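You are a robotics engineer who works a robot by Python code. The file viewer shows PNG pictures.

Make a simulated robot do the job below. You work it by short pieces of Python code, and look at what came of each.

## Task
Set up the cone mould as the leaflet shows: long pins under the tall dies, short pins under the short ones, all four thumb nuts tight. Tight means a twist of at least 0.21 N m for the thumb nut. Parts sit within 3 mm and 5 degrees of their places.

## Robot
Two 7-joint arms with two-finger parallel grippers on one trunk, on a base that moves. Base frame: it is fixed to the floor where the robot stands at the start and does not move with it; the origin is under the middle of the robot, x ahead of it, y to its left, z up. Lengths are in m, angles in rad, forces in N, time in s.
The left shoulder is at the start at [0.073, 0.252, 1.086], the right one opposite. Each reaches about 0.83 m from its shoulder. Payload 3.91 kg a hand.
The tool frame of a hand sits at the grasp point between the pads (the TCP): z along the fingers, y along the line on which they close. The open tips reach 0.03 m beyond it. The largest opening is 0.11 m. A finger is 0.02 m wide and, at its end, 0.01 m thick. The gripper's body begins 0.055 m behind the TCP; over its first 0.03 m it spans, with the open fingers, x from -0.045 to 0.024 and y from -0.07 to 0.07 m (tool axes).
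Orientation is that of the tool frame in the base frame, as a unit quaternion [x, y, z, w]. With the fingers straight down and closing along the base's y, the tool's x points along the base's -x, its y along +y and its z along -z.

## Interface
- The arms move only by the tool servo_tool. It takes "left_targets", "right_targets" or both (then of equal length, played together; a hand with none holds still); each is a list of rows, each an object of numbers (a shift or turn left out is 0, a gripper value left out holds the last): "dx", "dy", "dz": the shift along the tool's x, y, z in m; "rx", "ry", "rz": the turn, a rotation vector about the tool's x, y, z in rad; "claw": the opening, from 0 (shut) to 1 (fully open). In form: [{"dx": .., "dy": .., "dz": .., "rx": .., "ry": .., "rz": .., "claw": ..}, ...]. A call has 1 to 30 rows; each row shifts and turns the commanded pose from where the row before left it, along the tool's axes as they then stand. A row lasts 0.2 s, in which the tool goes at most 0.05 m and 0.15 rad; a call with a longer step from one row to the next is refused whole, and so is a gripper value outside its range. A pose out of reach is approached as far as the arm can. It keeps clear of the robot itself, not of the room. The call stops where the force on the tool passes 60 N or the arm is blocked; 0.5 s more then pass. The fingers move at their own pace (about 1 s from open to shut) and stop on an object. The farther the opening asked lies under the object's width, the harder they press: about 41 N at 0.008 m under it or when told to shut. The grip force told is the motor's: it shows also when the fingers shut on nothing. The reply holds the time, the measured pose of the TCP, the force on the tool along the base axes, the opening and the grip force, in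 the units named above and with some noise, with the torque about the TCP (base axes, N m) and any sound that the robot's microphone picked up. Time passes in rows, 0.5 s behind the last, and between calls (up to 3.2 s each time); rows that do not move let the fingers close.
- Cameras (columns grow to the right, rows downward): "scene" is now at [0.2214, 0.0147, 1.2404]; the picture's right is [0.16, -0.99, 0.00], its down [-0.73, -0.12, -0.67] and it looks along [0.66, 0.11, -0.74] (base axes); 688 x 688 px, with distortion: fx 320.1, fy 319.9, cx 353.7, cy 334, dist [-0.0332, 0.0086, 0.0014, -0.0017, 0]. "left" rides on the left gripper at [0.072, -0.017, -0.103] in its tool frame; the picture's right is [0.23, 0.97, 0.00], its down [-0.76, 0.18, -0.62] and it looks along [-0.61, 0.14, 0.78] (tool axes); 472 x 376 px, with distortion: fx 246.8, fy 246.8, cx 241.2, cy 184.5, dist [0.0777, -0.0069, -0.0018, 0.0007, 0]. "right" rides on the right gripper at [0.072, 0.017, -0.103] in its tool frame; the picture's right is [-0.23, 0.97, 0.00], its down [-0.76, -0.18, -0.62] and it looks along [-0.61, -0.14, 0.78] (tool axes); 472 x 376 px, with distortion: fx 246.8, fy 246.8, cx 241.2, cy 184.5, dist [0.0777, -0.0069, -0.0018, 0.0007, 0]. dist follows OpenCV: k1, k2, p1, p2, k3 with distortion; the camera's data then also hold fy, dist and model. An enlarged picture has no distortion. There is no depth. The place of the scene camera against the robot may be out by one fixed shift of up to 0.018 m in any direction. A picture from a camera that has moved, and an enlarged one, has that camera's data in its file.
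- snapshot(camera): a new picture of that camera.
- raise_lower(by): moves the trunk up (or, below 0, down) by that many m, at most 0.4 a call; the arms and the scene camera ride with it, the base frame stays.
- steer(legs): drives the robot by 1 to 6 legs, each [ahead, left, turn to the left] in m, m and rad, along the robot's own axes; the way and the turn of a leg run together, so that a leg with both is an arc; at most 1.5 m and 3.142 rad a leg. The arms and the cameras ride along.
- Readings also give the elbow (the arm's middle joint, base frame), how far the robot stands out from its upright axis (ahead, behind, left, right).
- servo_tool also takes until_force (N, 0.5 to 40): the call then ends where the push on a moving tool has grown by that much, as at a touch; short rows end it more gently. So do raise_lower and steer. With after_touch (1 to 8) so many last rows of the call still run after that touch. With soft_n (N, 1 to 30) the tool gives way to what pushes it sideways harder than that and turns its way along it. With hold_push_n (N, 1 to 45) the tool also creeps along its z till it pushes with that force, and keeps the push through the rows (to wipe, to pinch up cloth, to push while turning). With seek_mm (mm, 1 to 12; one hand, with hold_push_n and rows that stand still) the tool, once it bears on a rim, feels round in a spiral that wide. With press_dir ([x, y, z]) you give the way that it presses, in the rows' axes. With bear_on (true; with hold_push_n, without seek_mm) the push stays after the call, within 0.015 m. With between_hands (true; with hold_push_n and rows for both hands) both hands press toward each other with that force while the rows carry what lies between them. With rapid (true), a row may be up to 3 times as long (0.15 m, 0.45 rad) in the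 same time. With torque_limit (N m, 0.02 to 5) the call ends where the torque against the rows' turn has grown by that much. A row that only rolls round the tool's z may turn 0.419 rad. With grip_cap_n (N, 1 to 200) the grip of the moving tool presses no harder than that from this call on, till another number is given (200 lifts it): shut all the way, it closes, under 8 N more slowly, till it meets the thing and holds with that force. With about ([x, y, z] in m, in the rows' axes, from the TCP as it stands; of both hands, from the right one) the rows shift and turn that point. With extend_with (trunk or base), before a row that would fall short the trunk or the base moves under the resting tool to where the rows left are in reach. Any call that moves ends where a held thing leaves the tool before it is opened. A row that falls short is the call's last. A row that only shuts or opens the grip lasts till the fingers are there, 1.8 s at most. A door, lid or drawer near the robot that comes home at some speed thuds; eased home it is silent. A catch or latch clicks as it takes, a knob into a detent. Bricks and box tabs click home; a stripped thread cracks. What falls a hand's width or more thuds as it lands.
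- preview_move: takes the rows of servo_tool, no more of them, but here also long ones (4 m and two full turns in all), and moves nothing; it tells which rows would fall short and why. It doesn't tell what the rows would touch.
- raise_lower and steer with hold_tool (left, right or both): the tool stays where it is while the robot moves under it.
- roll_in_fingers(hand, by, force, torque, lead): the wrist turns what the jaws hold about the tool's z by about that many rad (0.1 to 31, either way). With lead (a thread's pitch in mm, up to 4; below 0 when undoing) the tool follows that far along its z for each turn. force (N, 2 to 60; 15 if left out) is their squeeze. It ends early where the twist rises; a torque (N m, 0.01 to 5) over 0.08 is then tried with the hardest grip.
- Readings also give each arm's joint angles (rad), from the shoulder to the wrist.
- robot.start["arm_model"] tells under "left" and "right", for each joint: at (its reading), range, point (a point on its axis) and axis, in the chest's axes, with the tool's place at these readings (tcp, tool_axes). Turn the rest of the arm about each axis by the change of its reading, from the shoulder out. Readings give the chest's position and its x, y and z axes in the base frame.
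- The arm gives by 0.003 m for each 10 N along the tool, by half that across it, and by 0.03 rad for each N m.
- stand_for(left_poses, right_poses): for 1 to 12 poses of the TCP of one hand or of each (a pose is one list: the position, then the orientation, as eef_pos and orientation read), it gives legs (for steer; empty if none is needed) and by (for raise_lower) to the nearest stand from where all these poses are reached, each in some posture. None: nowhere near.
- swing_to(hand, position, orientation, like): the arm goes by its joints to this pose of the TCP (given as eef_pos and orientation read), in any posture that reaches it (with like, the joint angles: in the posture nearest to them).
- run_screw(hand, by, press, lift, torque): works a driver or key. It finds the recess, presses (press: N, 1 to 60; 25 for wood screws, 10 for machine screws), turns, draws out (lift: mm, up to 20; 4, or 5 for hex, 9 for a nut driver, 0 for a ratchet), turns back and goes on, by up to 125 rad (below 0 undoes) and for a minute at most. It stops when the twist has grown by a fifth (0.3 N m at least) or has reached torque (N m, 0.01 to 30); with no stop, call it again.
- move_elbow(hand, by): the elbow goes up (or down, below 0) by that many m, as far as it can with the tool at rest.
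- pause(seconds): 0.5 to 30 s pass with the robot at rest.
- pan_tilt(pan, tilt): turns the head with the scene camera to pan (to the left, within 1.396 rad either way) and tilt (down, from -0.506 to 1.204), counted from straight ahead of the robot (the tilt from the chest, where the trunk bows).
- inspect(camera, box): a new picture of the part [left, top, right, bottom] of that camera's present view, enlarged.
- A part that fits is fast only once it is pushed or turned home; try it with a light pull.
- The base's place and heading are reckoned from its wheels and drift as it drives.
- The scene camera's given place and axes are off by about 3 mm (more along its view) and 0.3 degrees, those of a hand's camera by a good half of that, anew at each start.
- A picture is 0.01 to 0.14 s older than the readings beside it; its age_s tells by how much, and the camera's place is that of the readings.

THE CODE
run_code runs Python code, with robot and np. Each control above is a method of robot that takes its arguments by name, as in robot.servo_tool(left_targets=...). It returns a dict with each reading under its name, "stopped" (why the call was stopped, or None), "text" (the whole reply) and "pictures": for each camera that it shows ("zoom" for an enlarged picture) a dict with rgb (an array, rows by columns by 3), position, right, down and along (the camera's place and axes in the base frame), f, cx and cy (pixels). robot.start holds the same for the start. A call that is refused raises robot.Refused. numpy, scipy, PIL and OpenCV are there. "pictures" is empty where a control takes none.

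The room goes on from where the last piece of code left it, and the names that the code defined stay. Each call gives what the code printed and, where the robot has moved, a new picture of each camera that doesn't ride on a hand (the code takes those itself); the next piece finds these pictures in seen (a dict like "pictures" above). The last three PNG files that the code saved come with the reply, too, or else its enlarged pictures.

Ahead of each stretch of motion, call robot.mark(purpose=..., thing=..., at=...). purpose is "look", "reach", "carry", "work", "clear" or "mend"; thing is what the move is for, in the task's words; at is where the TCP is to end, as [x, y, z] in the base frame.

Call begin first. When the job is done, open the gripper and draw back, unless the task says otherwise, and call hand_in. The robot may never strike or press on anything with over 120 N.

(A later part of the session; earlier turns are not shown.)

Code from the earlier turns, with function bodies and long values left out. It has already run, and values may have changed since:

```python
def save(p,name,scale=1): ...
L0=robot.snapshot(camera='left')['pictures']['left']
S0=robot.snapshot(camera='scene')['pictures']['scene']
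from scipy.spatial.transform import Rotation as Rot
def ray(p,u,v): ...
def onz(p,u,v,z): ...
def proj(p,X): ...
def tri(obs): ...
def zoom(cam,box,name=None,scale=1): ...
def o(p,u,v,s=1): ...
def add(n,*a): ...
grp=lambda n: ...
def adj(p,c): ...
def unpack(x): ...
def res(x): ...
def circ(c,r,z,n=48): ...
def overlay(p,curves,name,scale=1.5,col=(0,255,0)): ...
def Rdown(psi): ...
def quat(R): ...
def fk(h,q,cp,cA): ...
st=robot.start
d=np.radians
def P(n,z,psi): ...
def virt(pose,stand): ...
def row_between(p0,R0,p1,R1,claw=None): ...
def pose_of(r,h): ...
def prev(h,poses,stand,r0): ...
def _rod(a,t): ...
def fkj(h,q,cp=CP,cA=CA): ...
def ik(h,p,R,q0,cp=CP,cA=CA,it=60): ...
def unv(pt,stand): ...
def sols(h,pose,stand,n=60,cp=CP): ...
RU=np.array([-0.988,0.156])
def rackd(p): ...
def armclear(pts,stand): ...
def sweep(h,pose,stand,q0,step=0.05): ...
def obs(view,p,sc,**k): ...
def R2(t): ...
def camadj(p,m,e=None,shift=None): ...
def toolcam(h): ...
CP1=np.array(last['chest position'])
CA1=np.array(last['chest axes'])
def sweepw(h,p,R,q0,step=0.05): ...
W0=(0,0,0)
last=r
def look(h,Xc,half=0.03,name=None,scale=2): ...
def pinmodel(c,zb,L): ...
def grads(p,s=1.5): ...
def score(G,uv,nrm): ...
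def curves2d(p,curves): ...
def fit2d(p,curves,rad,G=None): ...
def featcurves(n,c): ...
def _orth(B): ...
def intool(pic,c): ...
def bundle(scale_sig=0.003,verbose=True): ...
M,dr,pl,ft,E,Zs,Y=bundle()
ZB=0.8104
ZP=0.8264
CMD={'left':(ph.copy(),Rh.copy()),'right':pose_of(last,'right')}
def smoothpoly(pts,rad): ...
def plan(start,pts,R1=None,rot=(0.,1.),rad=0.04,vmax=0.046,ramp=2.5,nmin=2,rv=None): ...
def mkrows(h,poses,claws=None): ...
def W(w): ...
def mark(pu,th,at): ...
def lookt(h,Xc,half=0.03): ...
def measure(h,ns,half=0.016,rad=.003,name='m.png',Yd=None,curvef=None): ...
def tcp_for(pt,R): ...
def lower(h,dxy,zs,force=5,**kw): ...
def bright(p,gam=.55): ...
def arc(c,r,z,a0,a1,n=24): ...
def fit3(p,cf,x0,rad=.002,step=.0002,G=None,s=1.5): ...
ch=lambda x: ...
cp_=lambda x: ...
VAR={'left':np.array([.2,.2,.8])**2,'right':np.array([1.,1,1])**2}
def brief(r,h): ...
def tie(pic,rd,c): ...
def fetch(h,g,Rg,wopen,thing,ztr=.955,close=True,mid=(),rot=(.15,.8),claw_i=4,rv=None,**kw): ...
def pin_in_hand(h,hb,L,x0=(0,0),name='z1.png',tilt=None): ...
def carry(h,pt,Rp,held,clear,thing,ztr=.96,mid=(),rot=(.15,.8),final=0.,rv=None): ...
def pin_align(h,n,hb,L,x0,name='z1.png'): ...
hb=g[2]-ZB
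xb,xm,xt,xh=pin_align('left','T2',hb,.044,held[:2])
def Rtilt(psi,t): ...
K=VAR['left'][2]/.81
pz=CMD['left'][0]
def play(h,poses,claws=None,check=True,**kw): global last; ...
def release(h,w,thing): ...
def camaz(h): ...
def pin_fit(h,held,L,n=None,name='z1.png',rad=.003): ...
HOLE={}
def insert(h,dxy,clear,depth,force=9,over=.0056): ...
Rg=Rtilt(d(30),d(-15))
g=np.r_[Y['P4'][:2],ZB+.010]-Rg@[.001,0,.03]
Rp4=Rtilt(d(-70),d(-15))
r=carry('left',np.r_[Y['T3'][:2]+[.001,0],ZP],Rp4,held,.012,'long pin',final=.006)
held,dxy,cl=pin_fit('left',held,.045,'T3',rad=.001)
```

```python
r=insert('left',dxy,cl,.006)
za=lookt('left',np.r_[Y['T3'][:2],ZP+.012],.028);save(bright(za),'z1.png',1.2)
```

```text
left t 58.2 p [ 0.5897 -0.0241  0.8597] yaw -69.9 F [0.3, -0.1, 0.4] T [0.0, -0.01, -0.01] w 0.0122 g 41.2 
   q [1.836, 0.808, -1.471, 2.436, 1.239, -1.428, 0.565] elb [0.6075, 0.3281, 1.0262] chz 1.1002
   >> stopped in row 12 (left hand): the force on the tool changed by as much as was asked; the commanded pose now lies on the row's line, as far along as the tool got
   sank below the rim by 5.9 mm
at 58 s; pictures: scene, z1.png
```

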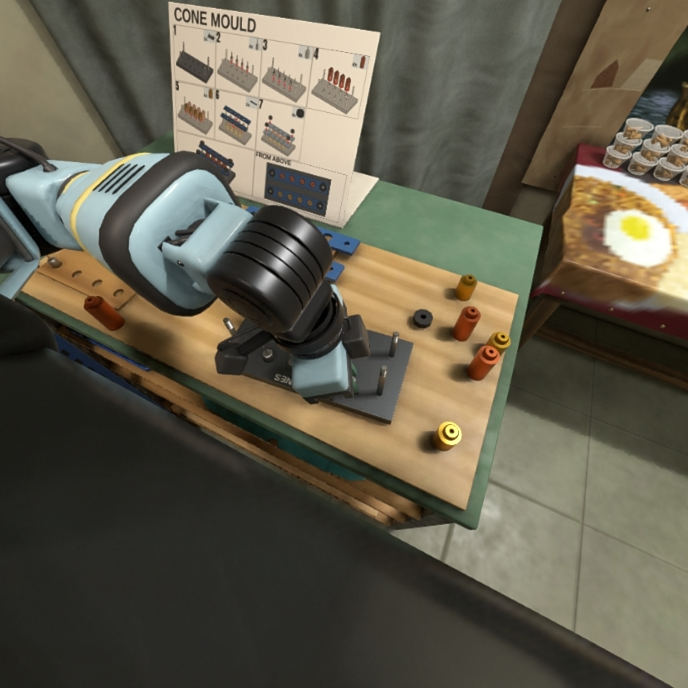

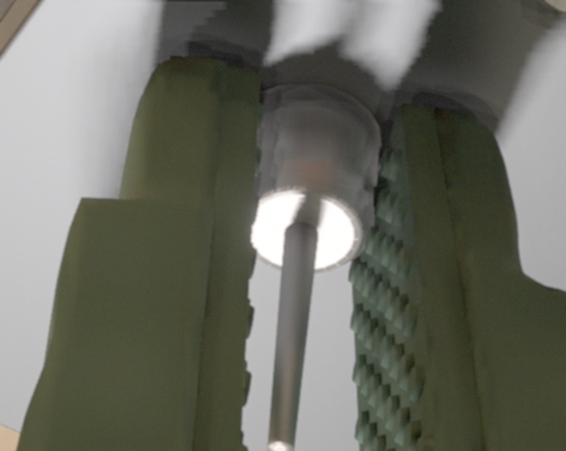

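```python
RC=np.array([0.568,0.560])
import itertools
def box(xs,ys,zs): return np.array(list(itertools.product(np.linspace(*xs,4),np.linspace(*ys,8),np.linspace(*zs,3))))
HP=np.vstack([box((-.048,.03),(-.075,.075),(-.12,-.055)),box((.05,.1),(-.042,.008),(-.13,-.085)),box((-.06,-.03),(-.03,.03),(-.14,-.08))])
def armclear(pts,stand=None):
    t=np.linspace(0,1,15)[:,None]
    return min((rackd(pts[3])-0.075).min(),(rackd(pts[4]+t*(pts[5]-pts[4]))-0.06).min())
for n in('p4','p3'):
 for t in(0,-15,-22,15):
  o_=[]
  for psi in (-20,0,30,60,90,110,130,150):
    R=Rtilt(d(psi),d(t));g=np.r_[Y[n][:2],ZB+.010]-R@[0,0,.03]
    q,pts=ik('left',g,R,[1.7,1.5,-1.2,1.5,1.5,-1.4,d(psi)],CP1,CA1,200)
    o_.append('%d: %s'%(psi,'-' if q is None else 'hand %.0f arm %.0f q7 %.1f'%(1000*rackd(HP@R.T+g).min(),1000*armclear(pts),q[6])))
  print(n,t,' | '.join(o_))
```

```text
p4 0 -20: hand 7 arm -25 q7 -0.4 | 0: hand 22 arm -25 q7 -0.1 | 30: hand 36 arm -25 q7 0.5 | 60: hand 29 arm -25 q7 1.0 | 90: hand 25 arm -25 q7 1.5 | 110: hand 19 arm -25 q7 1.9 | 130: hand 41 arm -25 q7 2.2 | 150: hand 44 arm -25 q7 2.6
p4 -15 -20: hand -21 arm -43 q7 -0.5 | 0: hand 22 arm -28 q7 -0.1 | 30: hand 7 arm -4 q7 0.6 | 60: hand 29 arm 10 q7 1.2 | 90: hand 29 arm 12 q7 1.8 | 110: hand 40 arm 9 q7 2.1 | 130: hand 65 arm 3 q7 2.4 | 150: hand 75 arm -3 q7 2.6
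p4 -22 -20: hand -24 arm -54 q7 -0.6 | 0: hand 12 arm -29 q7 -0.1 | 30: hand 3 arm 8 q7 0.7 | 60: hand 29 arm 24 q7 1.4 | 90: hand 33 arm 22 q7 1.9 | 110: hand 52 arm 19 q7 2.1 | 130: hand 77 arm 13 q7 2.4 | 150: hand 90 arm 6 q7 2.6
p4 15 -20: hand 40 arm -7 q7 -0.4 | 0: hand 42 arm -15 q7 -0.1 | 30: hand 54 arm -30 q7 0.3 | 60: hand 34 arm -47 q7 0.8 | 90: hand 19 arm -56 q7 1.3 | 110: hand -0 arm -61 q7 1.6 | 130: hand 7 arm -59 q7 2.0 | 150: hand 4 arm -50 q7 2.4
p3 0 -20: hand 78 arm 11 q7 -0.2 | 0: hand 97 arm 11 q7 0.1 | 30: hand 99 arm 11 q7 0.6 | 60: hand 103 arm 11 q7 1.2 | 90: hand 89 arm 11 q7 1.7 | 110: hand 96 arm 11 q7 2.0 | 130: hand 111 arm 11 q7 2.4 | 150: hand 118 arm 11 q7 2.7
p3 -15 -20: hand 43 arm 1 q7 -0.3 | 0: hand 82 arm 14 q7 0.2 | 30: hand 81 arm 23 q7 0.8 | 60: hand 103 arm 29 q7 1.4 | 90: hand 102 arm 31 q7 1.9 | 110: hand 118 arm 31 q7 2.2 | 130: hand 141 arm 30 q7 2.5 | 150: hand 148 arm 27 q7 2.8
p3 -22 -20: hand 31 arm -4 q7 -0.4 | 0: hand 72 arm 17 q7 0.2 | 30: hand 79 arm 30 q7 0.9 | 60: hand 103 arm 31 q7 1.5 | 90: hand 110 arm 34 q7 2.0 | 110: hand 129 arm 39 q7 2.2 | 130: hand 154 arm 41 q7 2.5 | 150: hand 163 arm 41 q7 2.8
p3 15 -20: hand 111 arm 25 q7 -0.2 | 0: hand 119 arm 20 q7 0.0 | 30: hand 114 arm 9 q7 0.5 | 60: hand 103 arm -5 q7 1.0 | 90: hand 79 arm -16 q7 1.5 | 110: hand 64 arm -18 q7 1.8 | 130: hand 72 arm -14 q7 2.2 | 150: hand 76 arm -5 q7 2.6
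at 58 s; pictures: none, as the robot has not moved
```

```python
def old(Pn): Pn=np.atleast_2d(Pn);return np.c_[Pn[:,:2]@R2(dr[2]).T+dr[:2],Pn[:,2]]
zz=np.linspace(0,1.15,40);cur=[]
for xy in (RC,RC+.04*RU):
    cur.append(old(np.c_[np.tile(xy,(40,1)),zz]))
a=camadj(S0,M['s'],E['s0']);a['rgb']=S0['rgb'][150:490,:260];a['cy']=S0['cy']-150;overlay(a,[c[:36] for c in cur],'z1.png',2.5)
b=camadj(tie(dict(L0),st,'l') if False else L0,M['l']);b['rgb']=L0['rgb'][:240,260:];b['cx']=L0['cx']-260;overlay(b,[c[:37] for c in cur],'z2.png',3.3)
sp=camadj(robot.snapshot(camera='scene')['pictures']['scene'],M['s'])
_,_,pts,axs=fkj('left',last['left_joint angles'],np.array(last['chest position']),np.array(last['chest axes']))
u=(pts[5]-pts[4])/np.linalg.norm(pts[5]-pts[4]);e1=np.cross(u,[0,0,1]);e1/=np.linalg.norm(e1);e2=np.cross(u,e1);aa=np.linspace(0,2*np.pi,40)[:,None]
cur=[np.array([pts[4],pts[5]])]+[pts[5]-u*s+.055*(np.cos(aa)*e1+np.sin(aa)*e2) for s in(0,.06,.12,.18)]
overlay(sp,cur,'z3.png',1.3);print(axs[5],e1,e2)
```

```text
[-0.9708  0.1953 -0.1389] [-0.9781  0.2082  0.    ] [-0.0162 -0.0763 -0.997 ]
at 58 s; pictures: z1.png, z2.png, z3.png
```

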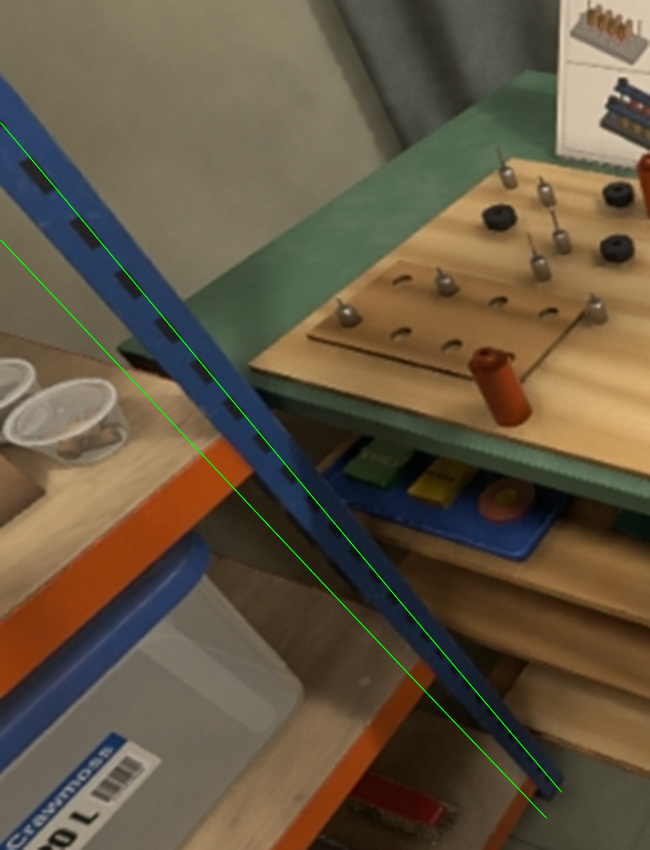

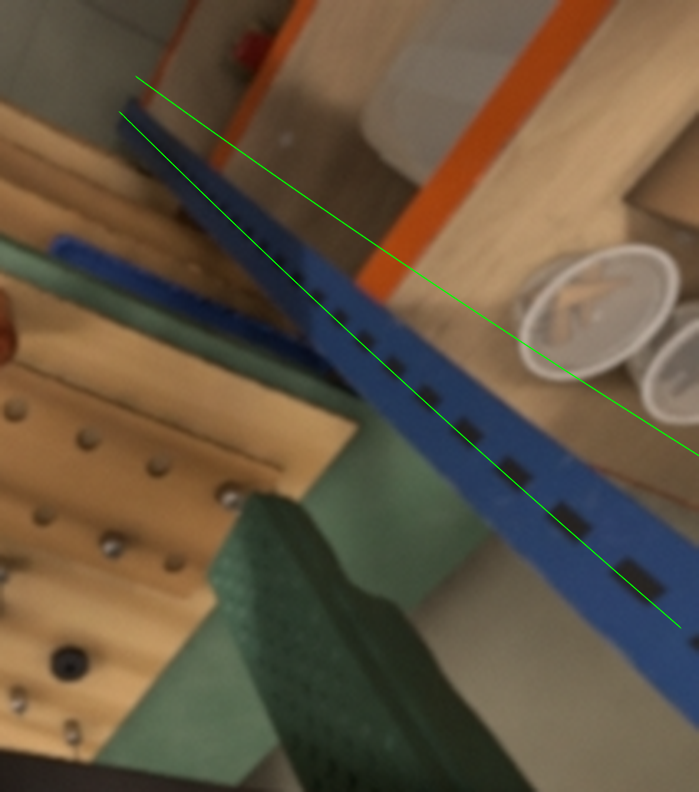

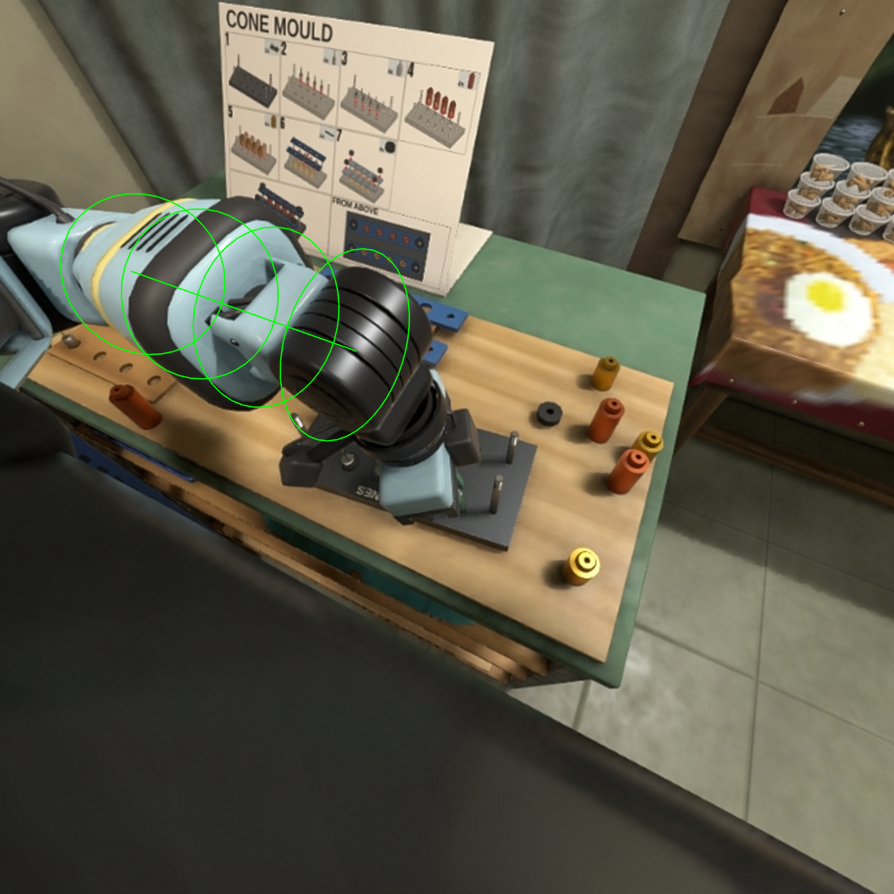

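```python
RC=np.array([0.585,0.566])
def get_pin(n,psi,t,L,thing,tipx=.001,htip=.010,name='z2.png',**kw):
    Rg=Rtilt(d(psi),d(t));g=np.r_[Y[n][:2],ZB+htip]-Rg@[tipx,0,.03]
    r=fetch('left',g,Rg,.030,thing,**kw);assert .011<r['left_gripper_width']<.0135 and not r['stopped']
    held=Rg.T@(np.r_[Y[n][:2],ZB]-g)
    held,=pin_fit('left',held,L,name=name);return held
release('left',.026,'long pin')
held=get_pin('p2',10,-15,.030,'short pin')
r=carry('left',np.r_[Y['S3'][:2]+[.0008,.0002],ZP],Rp4,held,.012,'short pin',final=.006)
held,dxy,cl=pin_fit('left',held,.030,'S3',rad=.001)
```

```text
left t 58.8 p [ 0.5897 -0.0241  0.8596] yaw -69.9 F [0.1, -0.5, 0.5] T [-0.02, 0.01, 0.01] w 0.0264 g 0.0 
   q [1.836, 0.808, -1.471, 2.436, 1.239, -1.428, 0.565] elb [0.6075, 0.3281, 1.0262] chz 1.1002
   rows 1 meas-cmd mm [-0.5 -0.3 -0.1] mrad [-0.5  0.1  0.9]
left t 63.4 p [0.8712 0.4531 0.8501] yaw 9.8 F [0.8, 0.2, 0.6] T [0.01, -0.03, 0.0] w 0.0123 g 40.6 
   q [1.817, 1.234, -1.326, 1.126, 1.431, -1.255, 0.241] elb [0.5149, 0.4288, 1.0577] chz 1.0994
   rows 21 meas-cmd mm [1.3 1.3 0.5] mrad [ 3.2  4.4 -2.4]
rel. to assumed: bottom [ 0.8  -0.47] 0.46 top [-0.21  0.05] tip [0.46 0.  ]
left t 67.7 p [ 0.6502 -0.0298  0.8778] yaw -69.9 F [0.0, -0.7, -0.7] T [0.0, -0.01, 0.04] w 0.0123 g 41.1 
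   q [1.874, 0.792, -1.415, 2.244, 1.342, -1.424, 0.382] elb [0.6114, 0.3225, 1.0363] chz 1.1
   rows 19 meas-cmd mm [-0.6 -1.7  0.2] mrad [ 4.1 -0.3  2.3]
rel. to assumed: bottom [ 0.54 -0.2 ] 0.64 top [-0.26  0.47] tip [0.39 0.6 ]
hole [0.29 0.22] 0.68 world-Y [0.87 0.46] shift [0.34 0.29]
at 68 s; pictures: scene, z2.png, z1.png
```

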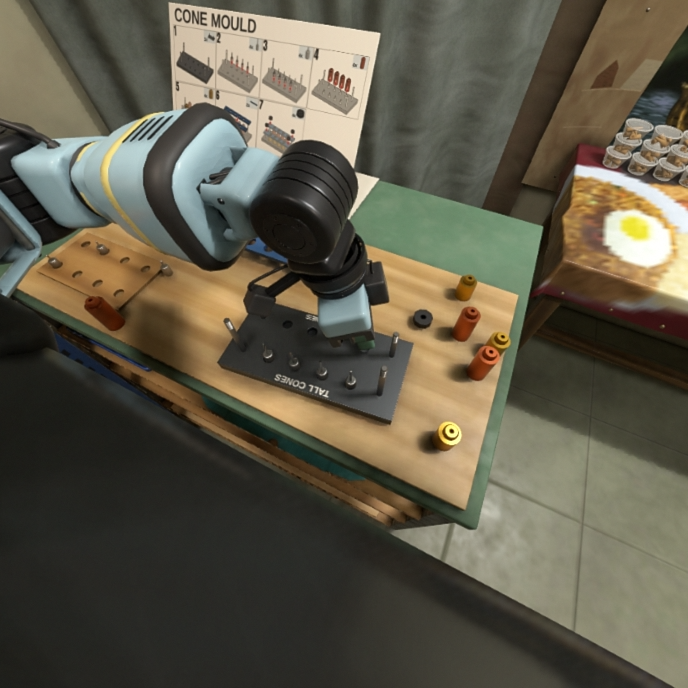

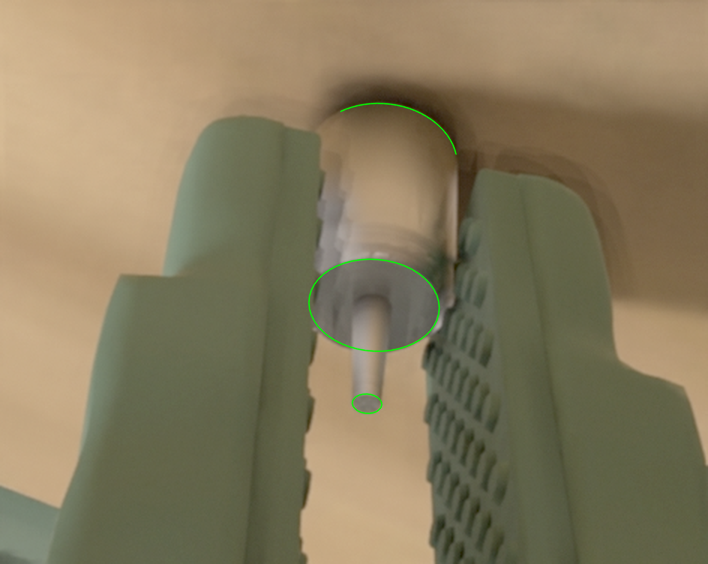

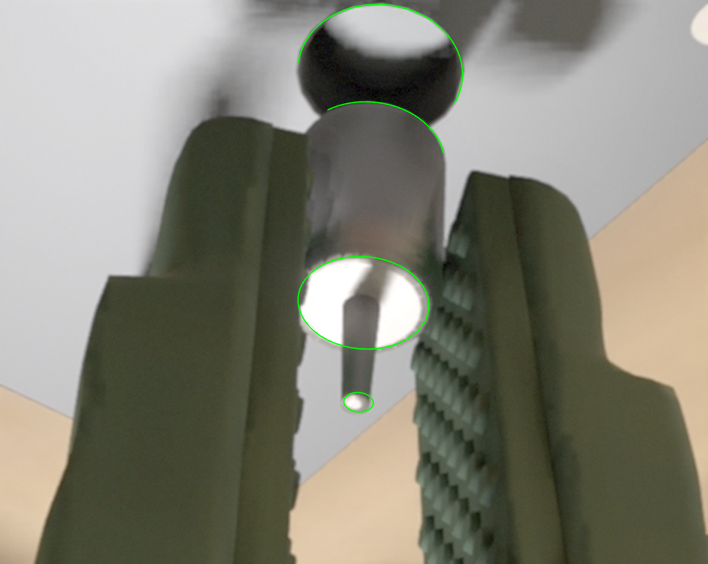

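```python
r=insert('left',dxy,cl,.006)
def simpath(h,ps,q=None,verbose=False):
    q=np.array(last[h+'_joint angles'] if q is None else q);cp=np.array(last['chest position']);cA=np.array(last['chest axes']);o_=[]
    for p,R in ps:
        q,pts=ik(h,p,R,q,cp,cA,100)
        if q is None: print('no ik');return
        o_.append((rackd(HP@R.T+p).min(),armclear(pts),rackd(pts[3])[0],*q))
        if verbose: print(p.round(3),np.round(o_[-1],3))
    o_=np.array(o_);print('rows',len(ps),'min hand %.3f arm %.3f elbow centre %.3f'%tuple(o_[:,:3].min(0)),'qmin',o_[:,3:].min(0).round(2),'qmax',o_[:,3:].max(0).round(2));return q
def yawrot(R0,R1,dpsi): pass
for psi,t in((120,-22),(110,-25),(100,-25)):
    Rg=Rtilt(d(psi),d(t));g=np.r_[Y['p4'][:2],ZB+.010]-Rg@[.003,0,.03];p0=CMD['left'][0]
    q,pts=ik('left',g,Rg,[1.7,1.5,-1.2,1.5,1.5,-1.4,d(psi)],CP1,CA1,200);print(psi,t,q.round(2),rackd(HP@Rg.T+g).min(),armclear(pts),rackd(pts[3]),pts[3])
```

```text
left t 70.7 p [ 0.6502 -0.0274  0.8604] yaw -69.9 F [0.0, 0.7, 1.1] T [-0.01, -0.01, 0.0] w 0.0123 g 41.1 
   q [1.838, 0.796, -1.435, 2.238, 1.295, -1.403, 0.375] elb [0.61, 0.3254, 1.0282] chz 1.1
   >> stopped in row 12 (left hand): the force on the tool changed by as much as was asked; the commanded pose now lies on the row's line, as far along as the tool got
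   sank below the rim by 5.2 mm
120 -22 [ 1.64  1.6  -1.29  1.58  1.28 -1.62  2.27] 0.058513468722225966 0.02437540204620464 [0.1152] [0.4085 0.4773 1.0844]
110 -25 [ 1.63  1.62 -1.31  1.66  1.21 -1.59  2.17] 0.05293184706044817 0.029873567023522563 [0.1148] [0.4024 0.4787 1.0871]
100 -25 [ 1.61  1.66 -1.31  1.72  1.18 -1.52  2.04] 0.03983248190291587 0.03165884526101448 [0.1143] [0.3896 0.4811 1.0938]
at 71 s; pictures: scene
```

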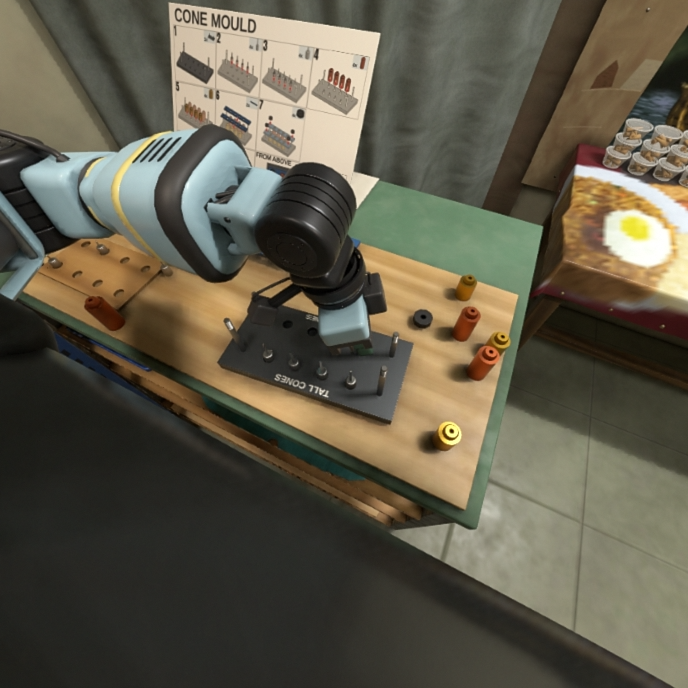

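```python
release('left',.026,'short pin')
Rg=Rtilt(d(40),d(-15));g=np.r_[Y['p3'][:2],ZB+.010]-Rg@[.001,0,.03];p0=CMD['left'][0]
simpath('left',plan(CMD['left'],[np.r_[p0[:2],.955],np.r_[g[:2],.94],g],Rg,rot=(.15,.8),ramp=3.5))
held=get_pin('p3',40,-15,.030,'short pin')
```

```text
left t 71.2 p [ 0.6502 -0.0274  0.8603] yaw -69.9 F [-0.2, 0.1, -0.3] T [0.01, 0.02, -0.02] w 0.0262 g 0.0 
   q [1.838, 0.796, -1.435, 2.239, 1.295, -1.403, 0.375] elb [0.61, 0.3254, 1.0282] chz 1.1
   rows 1 meas-cmd mm [-0.9  0.5 -0.1] mrad [ 4.1 -0.3  2.3]
rows 25 min hand 0.085 arm 0.034 elbow centre 0.114 qmin [ 1.8   0.79 -1.47  1.77  1.31 -1.54  0.35] qmax [ 2.    1.7  -1.26  2.35  1.55 -1.22  1.12]
left t 77.0 p [0.7177 0.4675 0.8498] yaw 40.0 F [0.2, 0.3, 0.7] T [-0.02, 0.02, -0.02] w 0.0123 g 40.7 
   q [1.702, 1.691, -1.377, 1.77, 1.349, -1.211, 1.014] elb [0.381, 0.4817, 1.0961] chz 1.0977
   rows 27 meas-cmd mm [ 0.5 -0.   0.2] mrad [-1.  -1.  -0.6]
rel. to assumed: bottom [-2.64  0.79] 0.3 top [-1.58  0.77] tip [-1.2   0.07]
at 77 s; pictures: scene, z2.png
```

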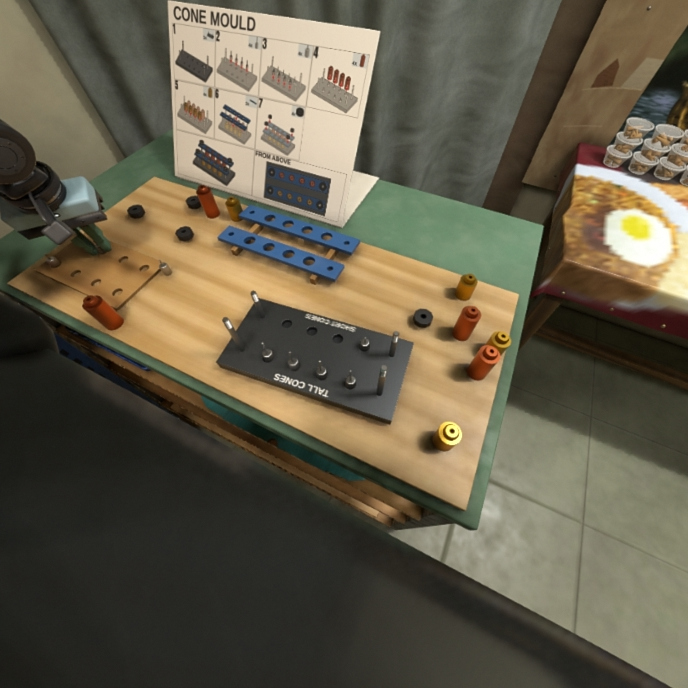

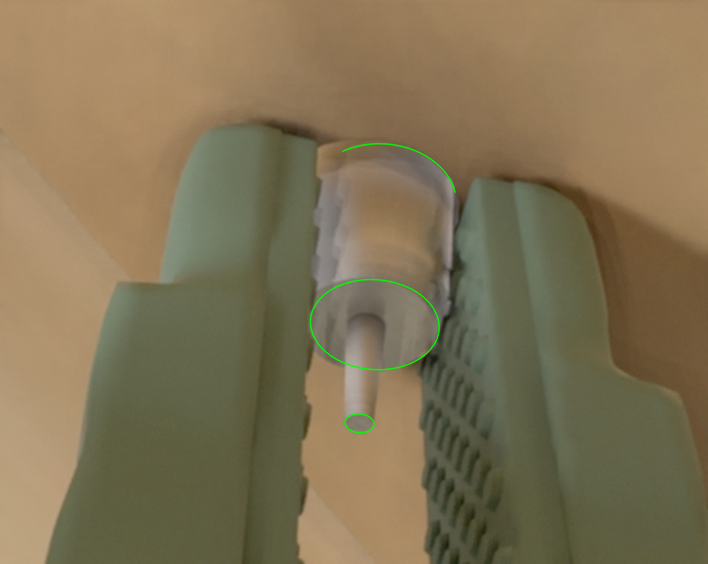

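```python
held=Rg.T@(np.r_[Y['p3'][:2]+R2(d(220))@[-.0014,0],ZB]-CMD['left'][0])
r=carry('left',np.r_[Y['S2'][:2]+[.0009,.0003],ZP],Rtilt(d(-13),d(-15)),held,.012,'short pin',final=.006)
held,dxy,cl=pin_fit('left',held,.030,'S2',rad=.0015)
```

```text
left t 80.9 p [0.6454 0.0062 0.8767] yaw -12.9 F [0.7, -0.1, -0.6] T [-0.03, 0.0, -0.03] w 0.0123 g 41.4 
   q [1.873, 0.801, -1.431, 2.356, 1.182, -1.637, 1.463] elb [0.6108, 0.3269, 1.0374] chz 1.0989
   rows 18 meas-cmd mm [-1.5 -1.4 -1. ] mrad [-0.4  3.4  2.3]
rel. to assumed: bottom [ 1.11 -0.32] 0.57 top [-0.36  0.39] tip [0.19 0.03]
hole [-0.68 -0.06] 0.41 world-Y [1.47 0.01] shift [ 1.42 -0.06]
at 81 s; pictures: scene, z1.png
```

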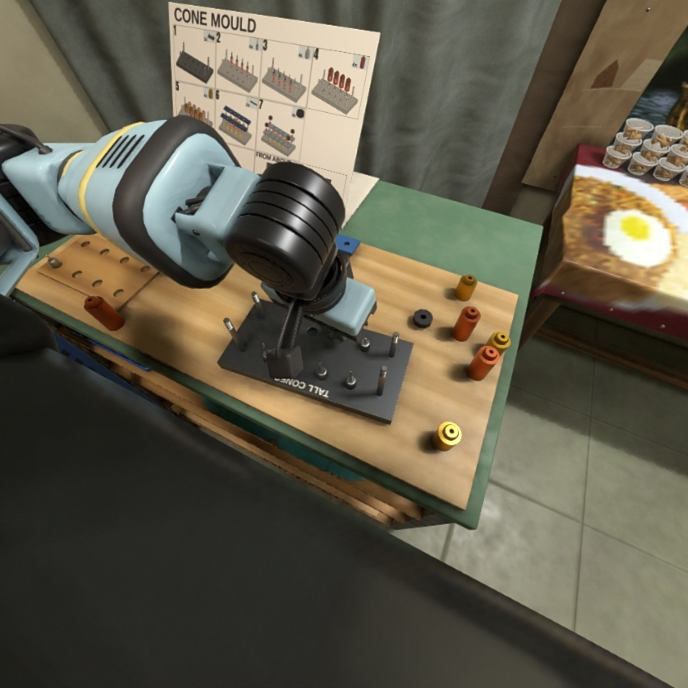

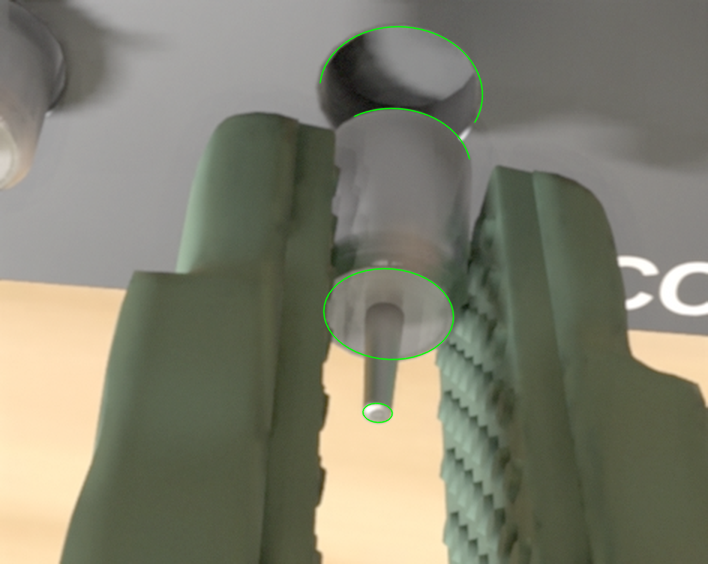

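```python
r=insert('left',dxy+[0,-.0001],cl,.006)
Rg=Rtilt(d(112),d(-23));g=np.r_[Y['p4'][:2],ZB+.010]-Rg@[.003,0,.03];p0=CMD['left'][0]
MID=[np.array([.72,.36,.955])]
ps=plan(CMD['left'],[np.r_[p0[:2],.955],*MID,np.r_[g[:2],.91],g],Rg,rot=(.1,.8),ramp=3.5)
simpath('left',ps,verbose=True)
```

```text
left t 84.0 p [0.6483 0.007  0.8587] yaw -12.7 F [-0.7, -0.3, 0.5] T [-0.02, 0.02, -0.01] w 0.0123 g 40.5 
   q [1.833, 0.803, -1.454, 2.346, 1.124, -1.614, 1.456] elb [0.6104, 0.3268, 1.0222] chz 1.0989
   >> stopped in row 12 (left hand): the force on the tool changed by as much as was asked; the commanded pose now lies on the row's line, as far along as the tool got
   sank below the rim by 7.0 mm
[0.648 0.007 0.863] [ 0.473  0.166  0.241  1.843  0.801 -1.447  2.346  1.136 -1.621  1.452]
[0.648 0.007 0.875] [ 0.473  0.167  0.242  1.867  0.8   -1.427  2.351  1.174 -1.639  1.453]
[0.648 0.007 0.896] [ 0.473  0.168  0.243  1.907  0.797 -1.392  2.356  1.238 -1.667  1.455]
[0.648 0.008 0.926] [ 0.472  0.17   0.245  1.963  0.793 -1.343  2.354  1.328 -1.707  1.459]
[0.651 0.023 0.95 ] [ 0.464  0.164  0.239  2.011  0.811 -1.305  2.353  1.394 -1.774  1.573]
[0.657 0.051 0.955] [ 0.444  0.144  0.219  2.02   0.881 -1.294  2.362  1.408 -1.805  1.646]
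[0.663 0.08  0.955] [ 0.419  0.124  0.199  2.018  0.954 -1.291  2.366  1.406 -1.826  1.71 ]
[0.669 0.109 0.955] [ 0.389  0.107  0.182  2.014  1.026 -1.29   2.36   1.401 -1.845  1.768]
[0.675 0.138 0.955] [ 0.36   0.093  0.168  2.011  1.094 -1.289  2.346  1.394 -1.863  1.819]
[0.681 0.166 0.955] [ 0.333  0.082  0.157  2.007  1.158 -1.29   2.322  1.385 -1.878  1.867]
[0.686 0.195 0.955] [ 0.308  0.073  0.148  2.003  1.216 -1.291  2.289  1.375 -1.892  1.911]
[0.692 0.224 0.955] [ 0.284  0.066  0.141  1.998  1.268 -1.293  2.246  1.362 -1.904  1.952]
[0.698 0.253 0.955] [ 0.261  0.06   0.135  1.994  1.312 -1.296  2.194  1.349 -1.916  1.992]
[0.704 0.282 0.955] [ 0.24   0.056  0.131  1.991  1.349 -1.299  2.133  1.335 -1.926  2.03 ]
[0.71  0.31  0.955] [ 0.22   0.053  0.128  1.987  1.377 -1.302  2.063  1.32  -1.936  2.068]
[0.715 0.339 0.954] [ 0.202  0.051  0.126  1.984  1.401 -1.306  1.987  1.305 -1.944  2.105]
[0.715 0.369 0.951] [ 0.183  0.049  0.124  1.975  1.43  -1.312  1.92   1.292 -1.944  2.15 ]
[0.71  0.397 0.945] [ 0.164  0.046  0.121  1.961  1.465 -1.321  1.866  1.284 -1.936  2.204]
[0.702 0.424 0.937] [ 0.146  0.044  0.119  1.944  1.501 -1.332  1.813  1.281 -1.922  2.263]
[0.694 0.452 0.93 ] [ 0.125  0.042  0.117  1.929  1.535 -1.344  1.759  1.276 -1.898  2.29 ]
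[0.687 0.479 0.922] [ 0.097  0.041  0.116  1.914  1.58  -1.358  1.724  1.259 -1.846  2.221]
[0.679 0.505 0.911] [ 0.07   0.033  0.115  1.893  1.616 -1.379  1.683  1.247 -1.782  2.159]
[0.675 0.52  0.887] [ 0.054  0.028  0.114  1.858  1.631 -1.42   1.651  1.241 -1.695  2.141]
[0.675 0.522 0.866] [ 0.052  0.027  0.115  1.83   1.625 -1.454  1.64   1.238 -1.634  2.155]
[0.675 0.522 0.853] [ 0.052  0.027  0.115  1.813  1.619 -1.475  1.634  1.237 -1.6    2.167]
[0.675 0.522 0.849] [ 0.052  0.027  0.115  1.807  1.616 -1.481  1.631  1.236 -1.588  2.171]
rows 26 min hand 0.052 arm 0.027 elbow centre 0.114 qmin [ 1.81  0.79 -1.48  1.63  1.14 -1.94  1.45] qmax [ 2.02  1.63 -1.29  2.37  1.41 -1.59  2.29]
at 84 s; pictures: scene
```

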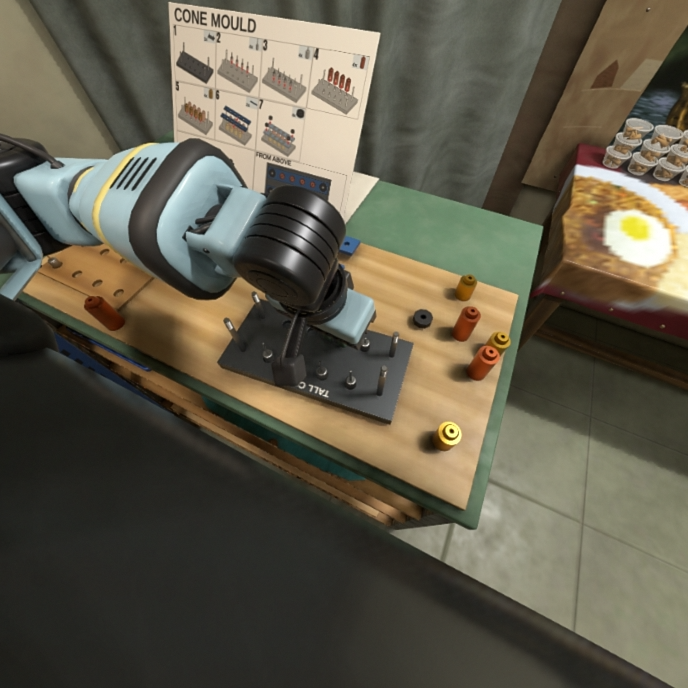

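```python
release('left',.026,'short pin')
p0=CMD['left'][0];gh=g+[0,0,.028]
ps=plan(CMD['left'],[np.r_[p0[:2],.955],*MID,np.r_[g[:2],.91],gh],Rg,rot=(.1,.82),ramp=3.5)
mark('reach','short pin',g);r=play('left',ps,{4:W(.03)})
mm=measure('left',['p4'],rad=.004,half=.025,curvef=lambda n,c:[circ(c,.0012,ZB+.0296),circ(c,.0056,ZB+.018)],Yd={'p4':np.r_[Y['p4'][:2],ZB+.0296]})
save(robot.snapshot(camera='left')['pictures']['left'],'l.png',1.5)
```

```text
left t 84.7 p [0.6479 0.0079 0.8595] yaw -12.7 F [0.7, 0.3, -0.8] T [0.0, 0.03, -0.02] w 0.0261 g 0.2 
   q [1.833, 0.805, -1.454, 2.346, 1.126, -1.614, 1.454] elb [0.6093, 0.3291, 1.0255] chz 1.0989
   rows 1 meas-cmd mm [-0.3  0.5  0.8] mrad [-0.6  3.7  4.5]
left t 90.2 p [0.6733 0.5237 0.8765] yaw 112.0 F [0.3, 0.0, 0.5] T [-0.04, -0.04, 0.01] w 0.0304 g 0.0 
   q [1.833, 1.639, -1.421, 1.653, 1.239, -1.669, 2.145] elb [0.3954, 0.4824, 1.0876] chz 1.0966
   rows 26 meas-cmd mm [-1.2  1.5 -0.7] mrad [ 3.3 -0.4 -0.8]
p4 off mm [ 1.98 -0.09] score 0.303
at 90 s; pictures: scene, m.png, l.png
```

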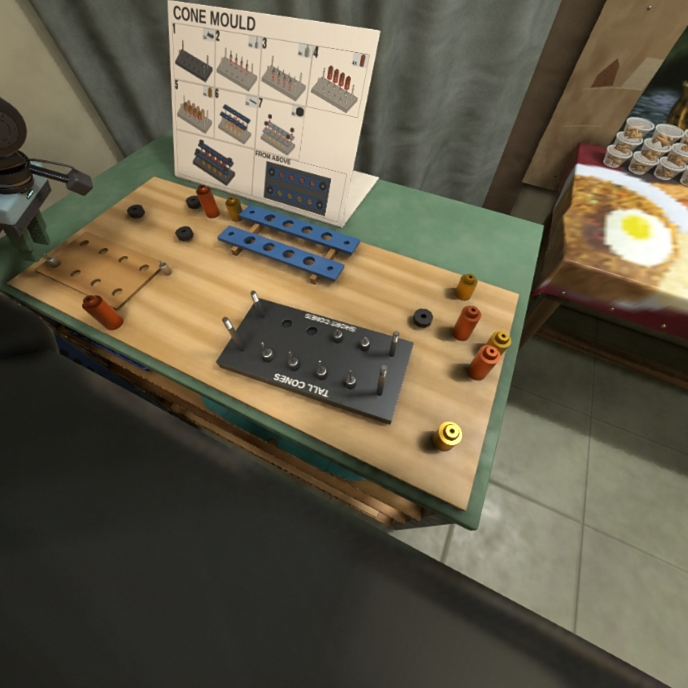

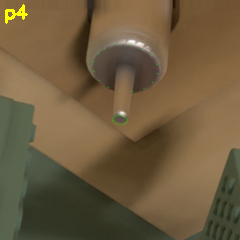

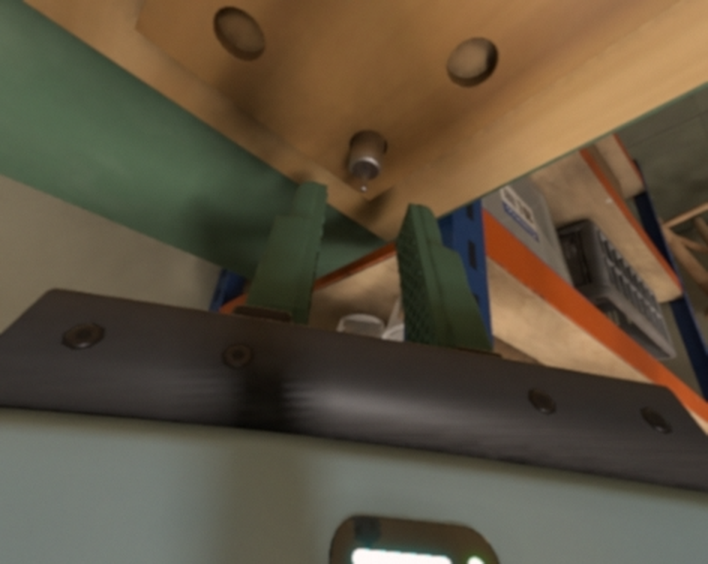

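```python
Y['p4'][:2]=mm['p4']['pos'][:2]
g=np.r_[Y['p4'][:2],ZB+.010]-Rg@[.003,0,.03]
def grab(h,g,thing,Rg=None,wopen=None):
    p0=CMD[h][0];mid=np.r_[g[:2],p0[2]-.4*(p0[2]-g[2])]
    ps=plan(CMD[h],[mid,g],Rg,rot=(0,.5),vmax=.022,rad=.005,ramp=2);n=len(ps);ps+=[ps[-1]]*2;cl={n+1:0.}
    if wopen: cl[0]=W(wopen)
    mark('reach',thing,g);return play(h,ps,cl)
r=grab('left',g,'short pin');assert .011<r['left_gripper_width']<.0135 and not r['stopped']
held=Rg.T@(np.r_[Y['p4'][:2],ZB]-g)
_=pin_fit('left',held,.030,name='z2.png',rad=.002)
Rq=Rtilt(d(5),d(-23));pt=np.r_[Y['S1'][:2]+[.001,.0003],ZP];hov=pt+[0,0,.012]-Rq@held;p0=CMD['left'][0]
ps=plan(CMD['left'],[np.r_[p0[:2],.91],np.array([.72,.36,.96]),np.r_[hov[:2],.96],hov],Rq,rot=(.18,.85),ramp=3.5)
simpath('left',ps)
mark('carry','short pin',hov-[0,0,.018]);r=play('left',ps)
held,dxy,cl=pin_fit('left',held,.030,'S1',rad=.002)
```

```text
left t 91.6 p [0.6756 0.5208 0.8495] yaw 112.0 F [-0.1, 0.7, -0.4] T [0.04, -0.02, 0.02] w 0.0124 g 41.1 
   q [1.785, 1.616, -1.452, 1.634, 1.236, -1.595, 2.173] elb [0.4025, 0.4809, 1.0849] chz 1.0966
   rows 5 meas-cmd mm [-0.9 -1.3  0.3] mrad [ 1.7  0.7 -0.5]
rel. to assumed: bottom [-3.34  0.75] 0.34 top [-2.09  0.21] tip [-1.15 -0.27]
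rows 24 min hand 0.053 arm 0.027 elbow centre 0.115 qmin [ 1.79  0.86 -1.44  1.63  1.02 -1.93  1.71] qmax [ 2.01  1.63 -1.25  2.48  1.31 -1.6   2.22]
left t 96.8 p [0.6491 0.0462 0.8769] yaw 5.1 F [0.2, 0.9, -0.7] T [-0.04, 0.01, 0.01] w 0.0124 g 41.3 
   q [1.892, 0.873, -1.503, 2.461, 1.023, -1.723, 1.801] elb [0.5993, 0.3432, 1.0394] chz 1.1002
   rows 24 meas-cmd mm [ 0.9  1.2 -0.3] mrad [4.  0.5 3.4]
rel. to assumed: bottom [ 0.18 -0.53] 0.37 top [-1.75  0.  ] tip [-0.79 -0.23]
hole [-0.86 -1.04] 0.23 world-Y [ 1.99 -0.59] shift [ 0.68 -0.45]
at 97 s; pictures: scene, z2.png, z1.png
```

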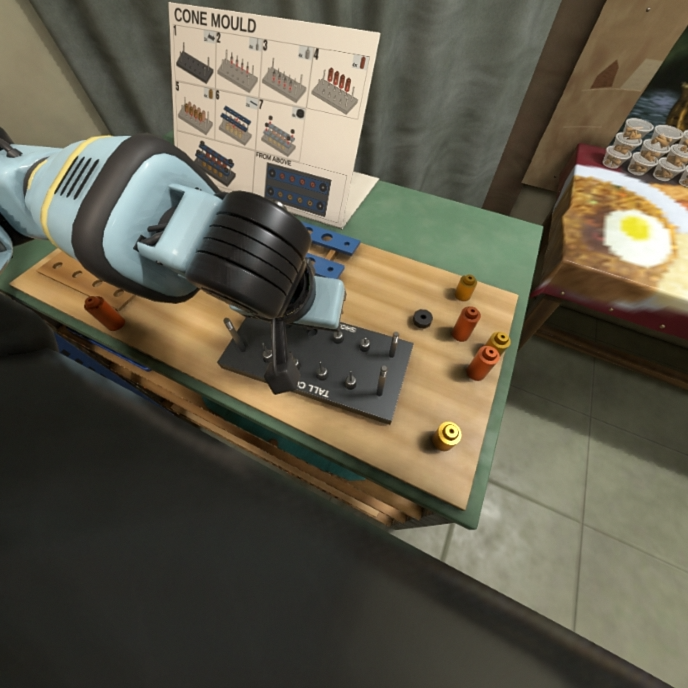

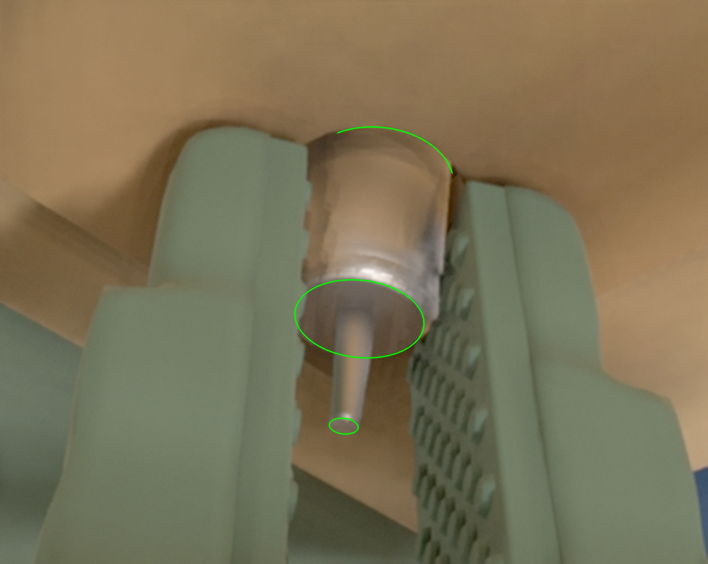

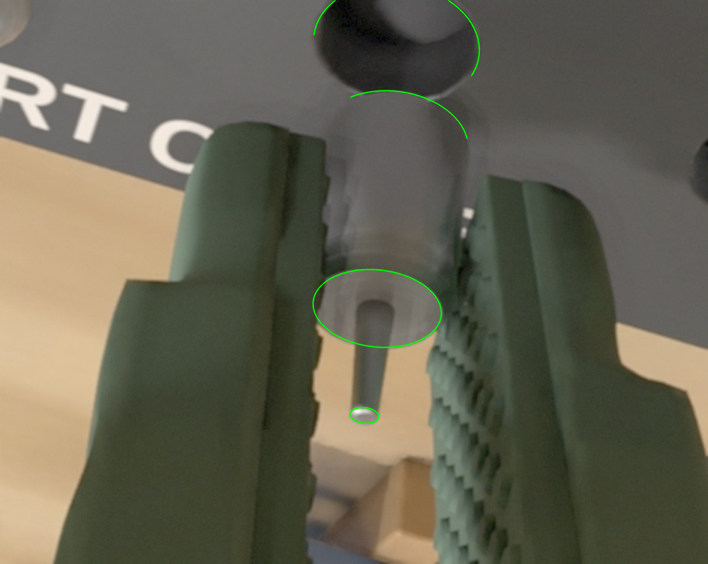

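```python
def hole_fit(h,n,name='z1.png',a0=-150,a1=150):
    za=lookt(h,np.r_[Y[n][:2],ZP+.003],.02);a=camaz(h);ch=lambda x:[arc(x,.0079,ZP,a+a0,a+a1,60)]
    xh,s4=fit3(za,ch,Y[n][:2]+[.001,.0003],rad=.0025);xr,_=fit3(za,lambda x:[arc(x,x[2],ZP,a+a0,a+a1,60)],[*xh,.0079],rad=.0002)
    print('world-Y',((xh-Y[n][:2])*1000).round(2),s4,'free r',((xr-[*Y[n][:2],0])*1000).round(2));overlay(bright(za),ch(xh),name,1.4);HOLE[n]=xh;return xh
xh=hole_fit('left','S1');p,R=CMD['left'];b=p+R@held;print(b,(xh-b[:2])*1000)
```

```text
world-Y [ 1.69 -0.59] 0.35375160543561746 free r [ 1.6  -0.57  7.79]
[0.6575 0.0453 0.8383] [ 0.3796 -0.4426]
at 97 s; pictures: z1.png
```

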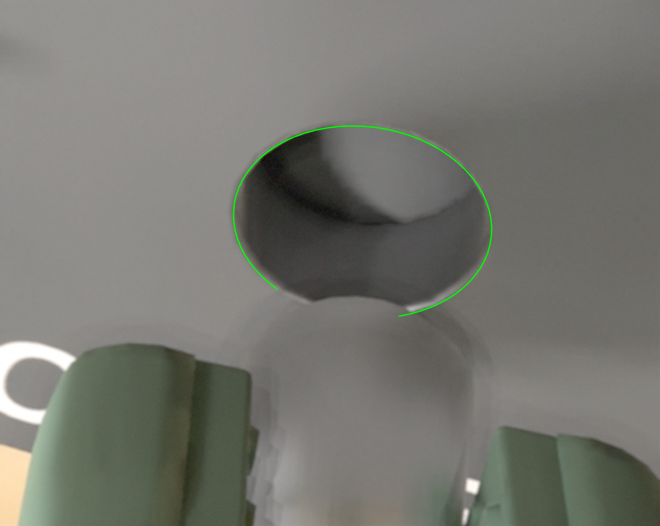

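```python
r=insert('left',np.array([0,-.0004]),cl,.006)
za=lookt('left',np.r_[Y['S1'][:2],ZP+.008],.028);save(bright(za),'z1.png',1.2)
```

```text
left t 99.7 p [0.6469 0.0454 0.8582] yaw 5.0 F [-1.9, -0.7, 1.4] T [-0.02, 0.04, 0.02] w 0.0124 g 41.1 
   q [1.85, 0.871, -1.525, 2.452, 0.965, -1.705, 1.799] elb [0.6, 0.3436, 1.0303] chz 1.1002
   >> stopped in row 12 (left hand): the force on the tool changed by as much as was asked; the commanded pose now lies on the row's line, as far along as the tool got
   sank below the rim by 7.0 mm
at 100 s; pictures: scene, z1.png
```

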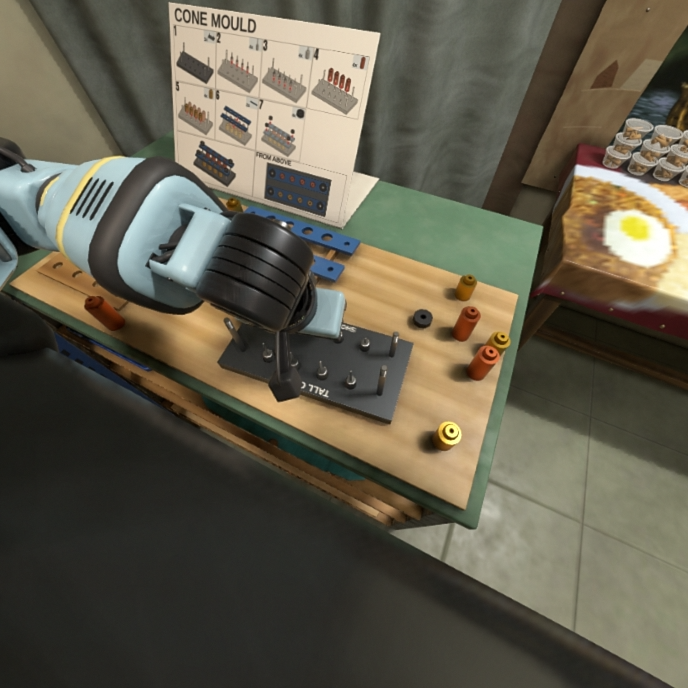

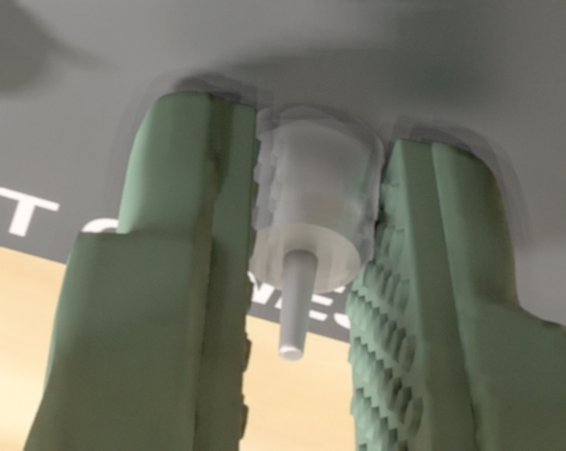

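```python
release('left',.026,'short pin')
held=get_pin('p1',-25,0,.030,'short pin',tipx=0,htip=.009)
r=carry('left',np.r_[Y['S0'][:2]+[.0012,.0002],ZP],Rdown(d(-55)),held,.012,'short pin',final=.006)
held,dxy,cl=pin_fit('left',held,.030,'S0',rad=.0015)
```

```text
left t 100.3 p [0.648  0.047  0.8597] yaw 5.1 F [0.1, -0.9, -0.5] T [0.03, 0.03, 0.04] w 0.0263 g 0.1 
   q [1.85, 0.873, -1.525, 2.45, 0.965, -1.703, 1.798] elb [0.5985, 0.3448, 1.0311] chz 1.1002
   rows 1 meas-cmd mm [-0.3  2.4  1.5] mrad [5.9 2.6 3.8]
left t 104.0 p [0.7095 0.3306 0.8501] yaw -25.0 F [-1.2, 0.0, 0.2] T [0.02, -0.04, -0.02] w 0.0124 g 41.1 
   q [1.721, 1.503, -1.325, 1.901, 1.499, -1.456, 0.133] elb [0.438, 0.4717, 1.0808] chz 1.1011
   rows 16 meas-cmd mm [-1.4 -0.3  0.7] mrad [ 3.9 -0.9  0.7]
rel. to assumed: bottom [-0.27 -0.07] 0.29 top [-0.58  0.21] tip [-0.62 -0.25]
left t 107.0 p [0.6588 0.0876 0.8758] yaw -54.8 F [0.2, -0.7, 0.4] T [0.01, 0.0, -0.01] w 0.0124 g 41.1 
   q [1.897, 1.014, -1.403, 2.238, 1.48, -1.632, 0.424] elb [0.5723, 0.3799, 1.0505] chz 1.0984
   rows 13 meas-cmd mm [-0.5  1.4 -1.6] mrad [-0.9  2.7  4. ]
rel. to assumed: bottom [ 0.   -0.41] 0.5 top [-0.01 -0.06] tip [ 0.09 -0.03]
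hole [-0.76 -0.91] 0.49 world-Y [ 0.86 -0.87] shift [-0.21 -0.58]
at 107 s; pictures: scene, z2.png, z1.png
```

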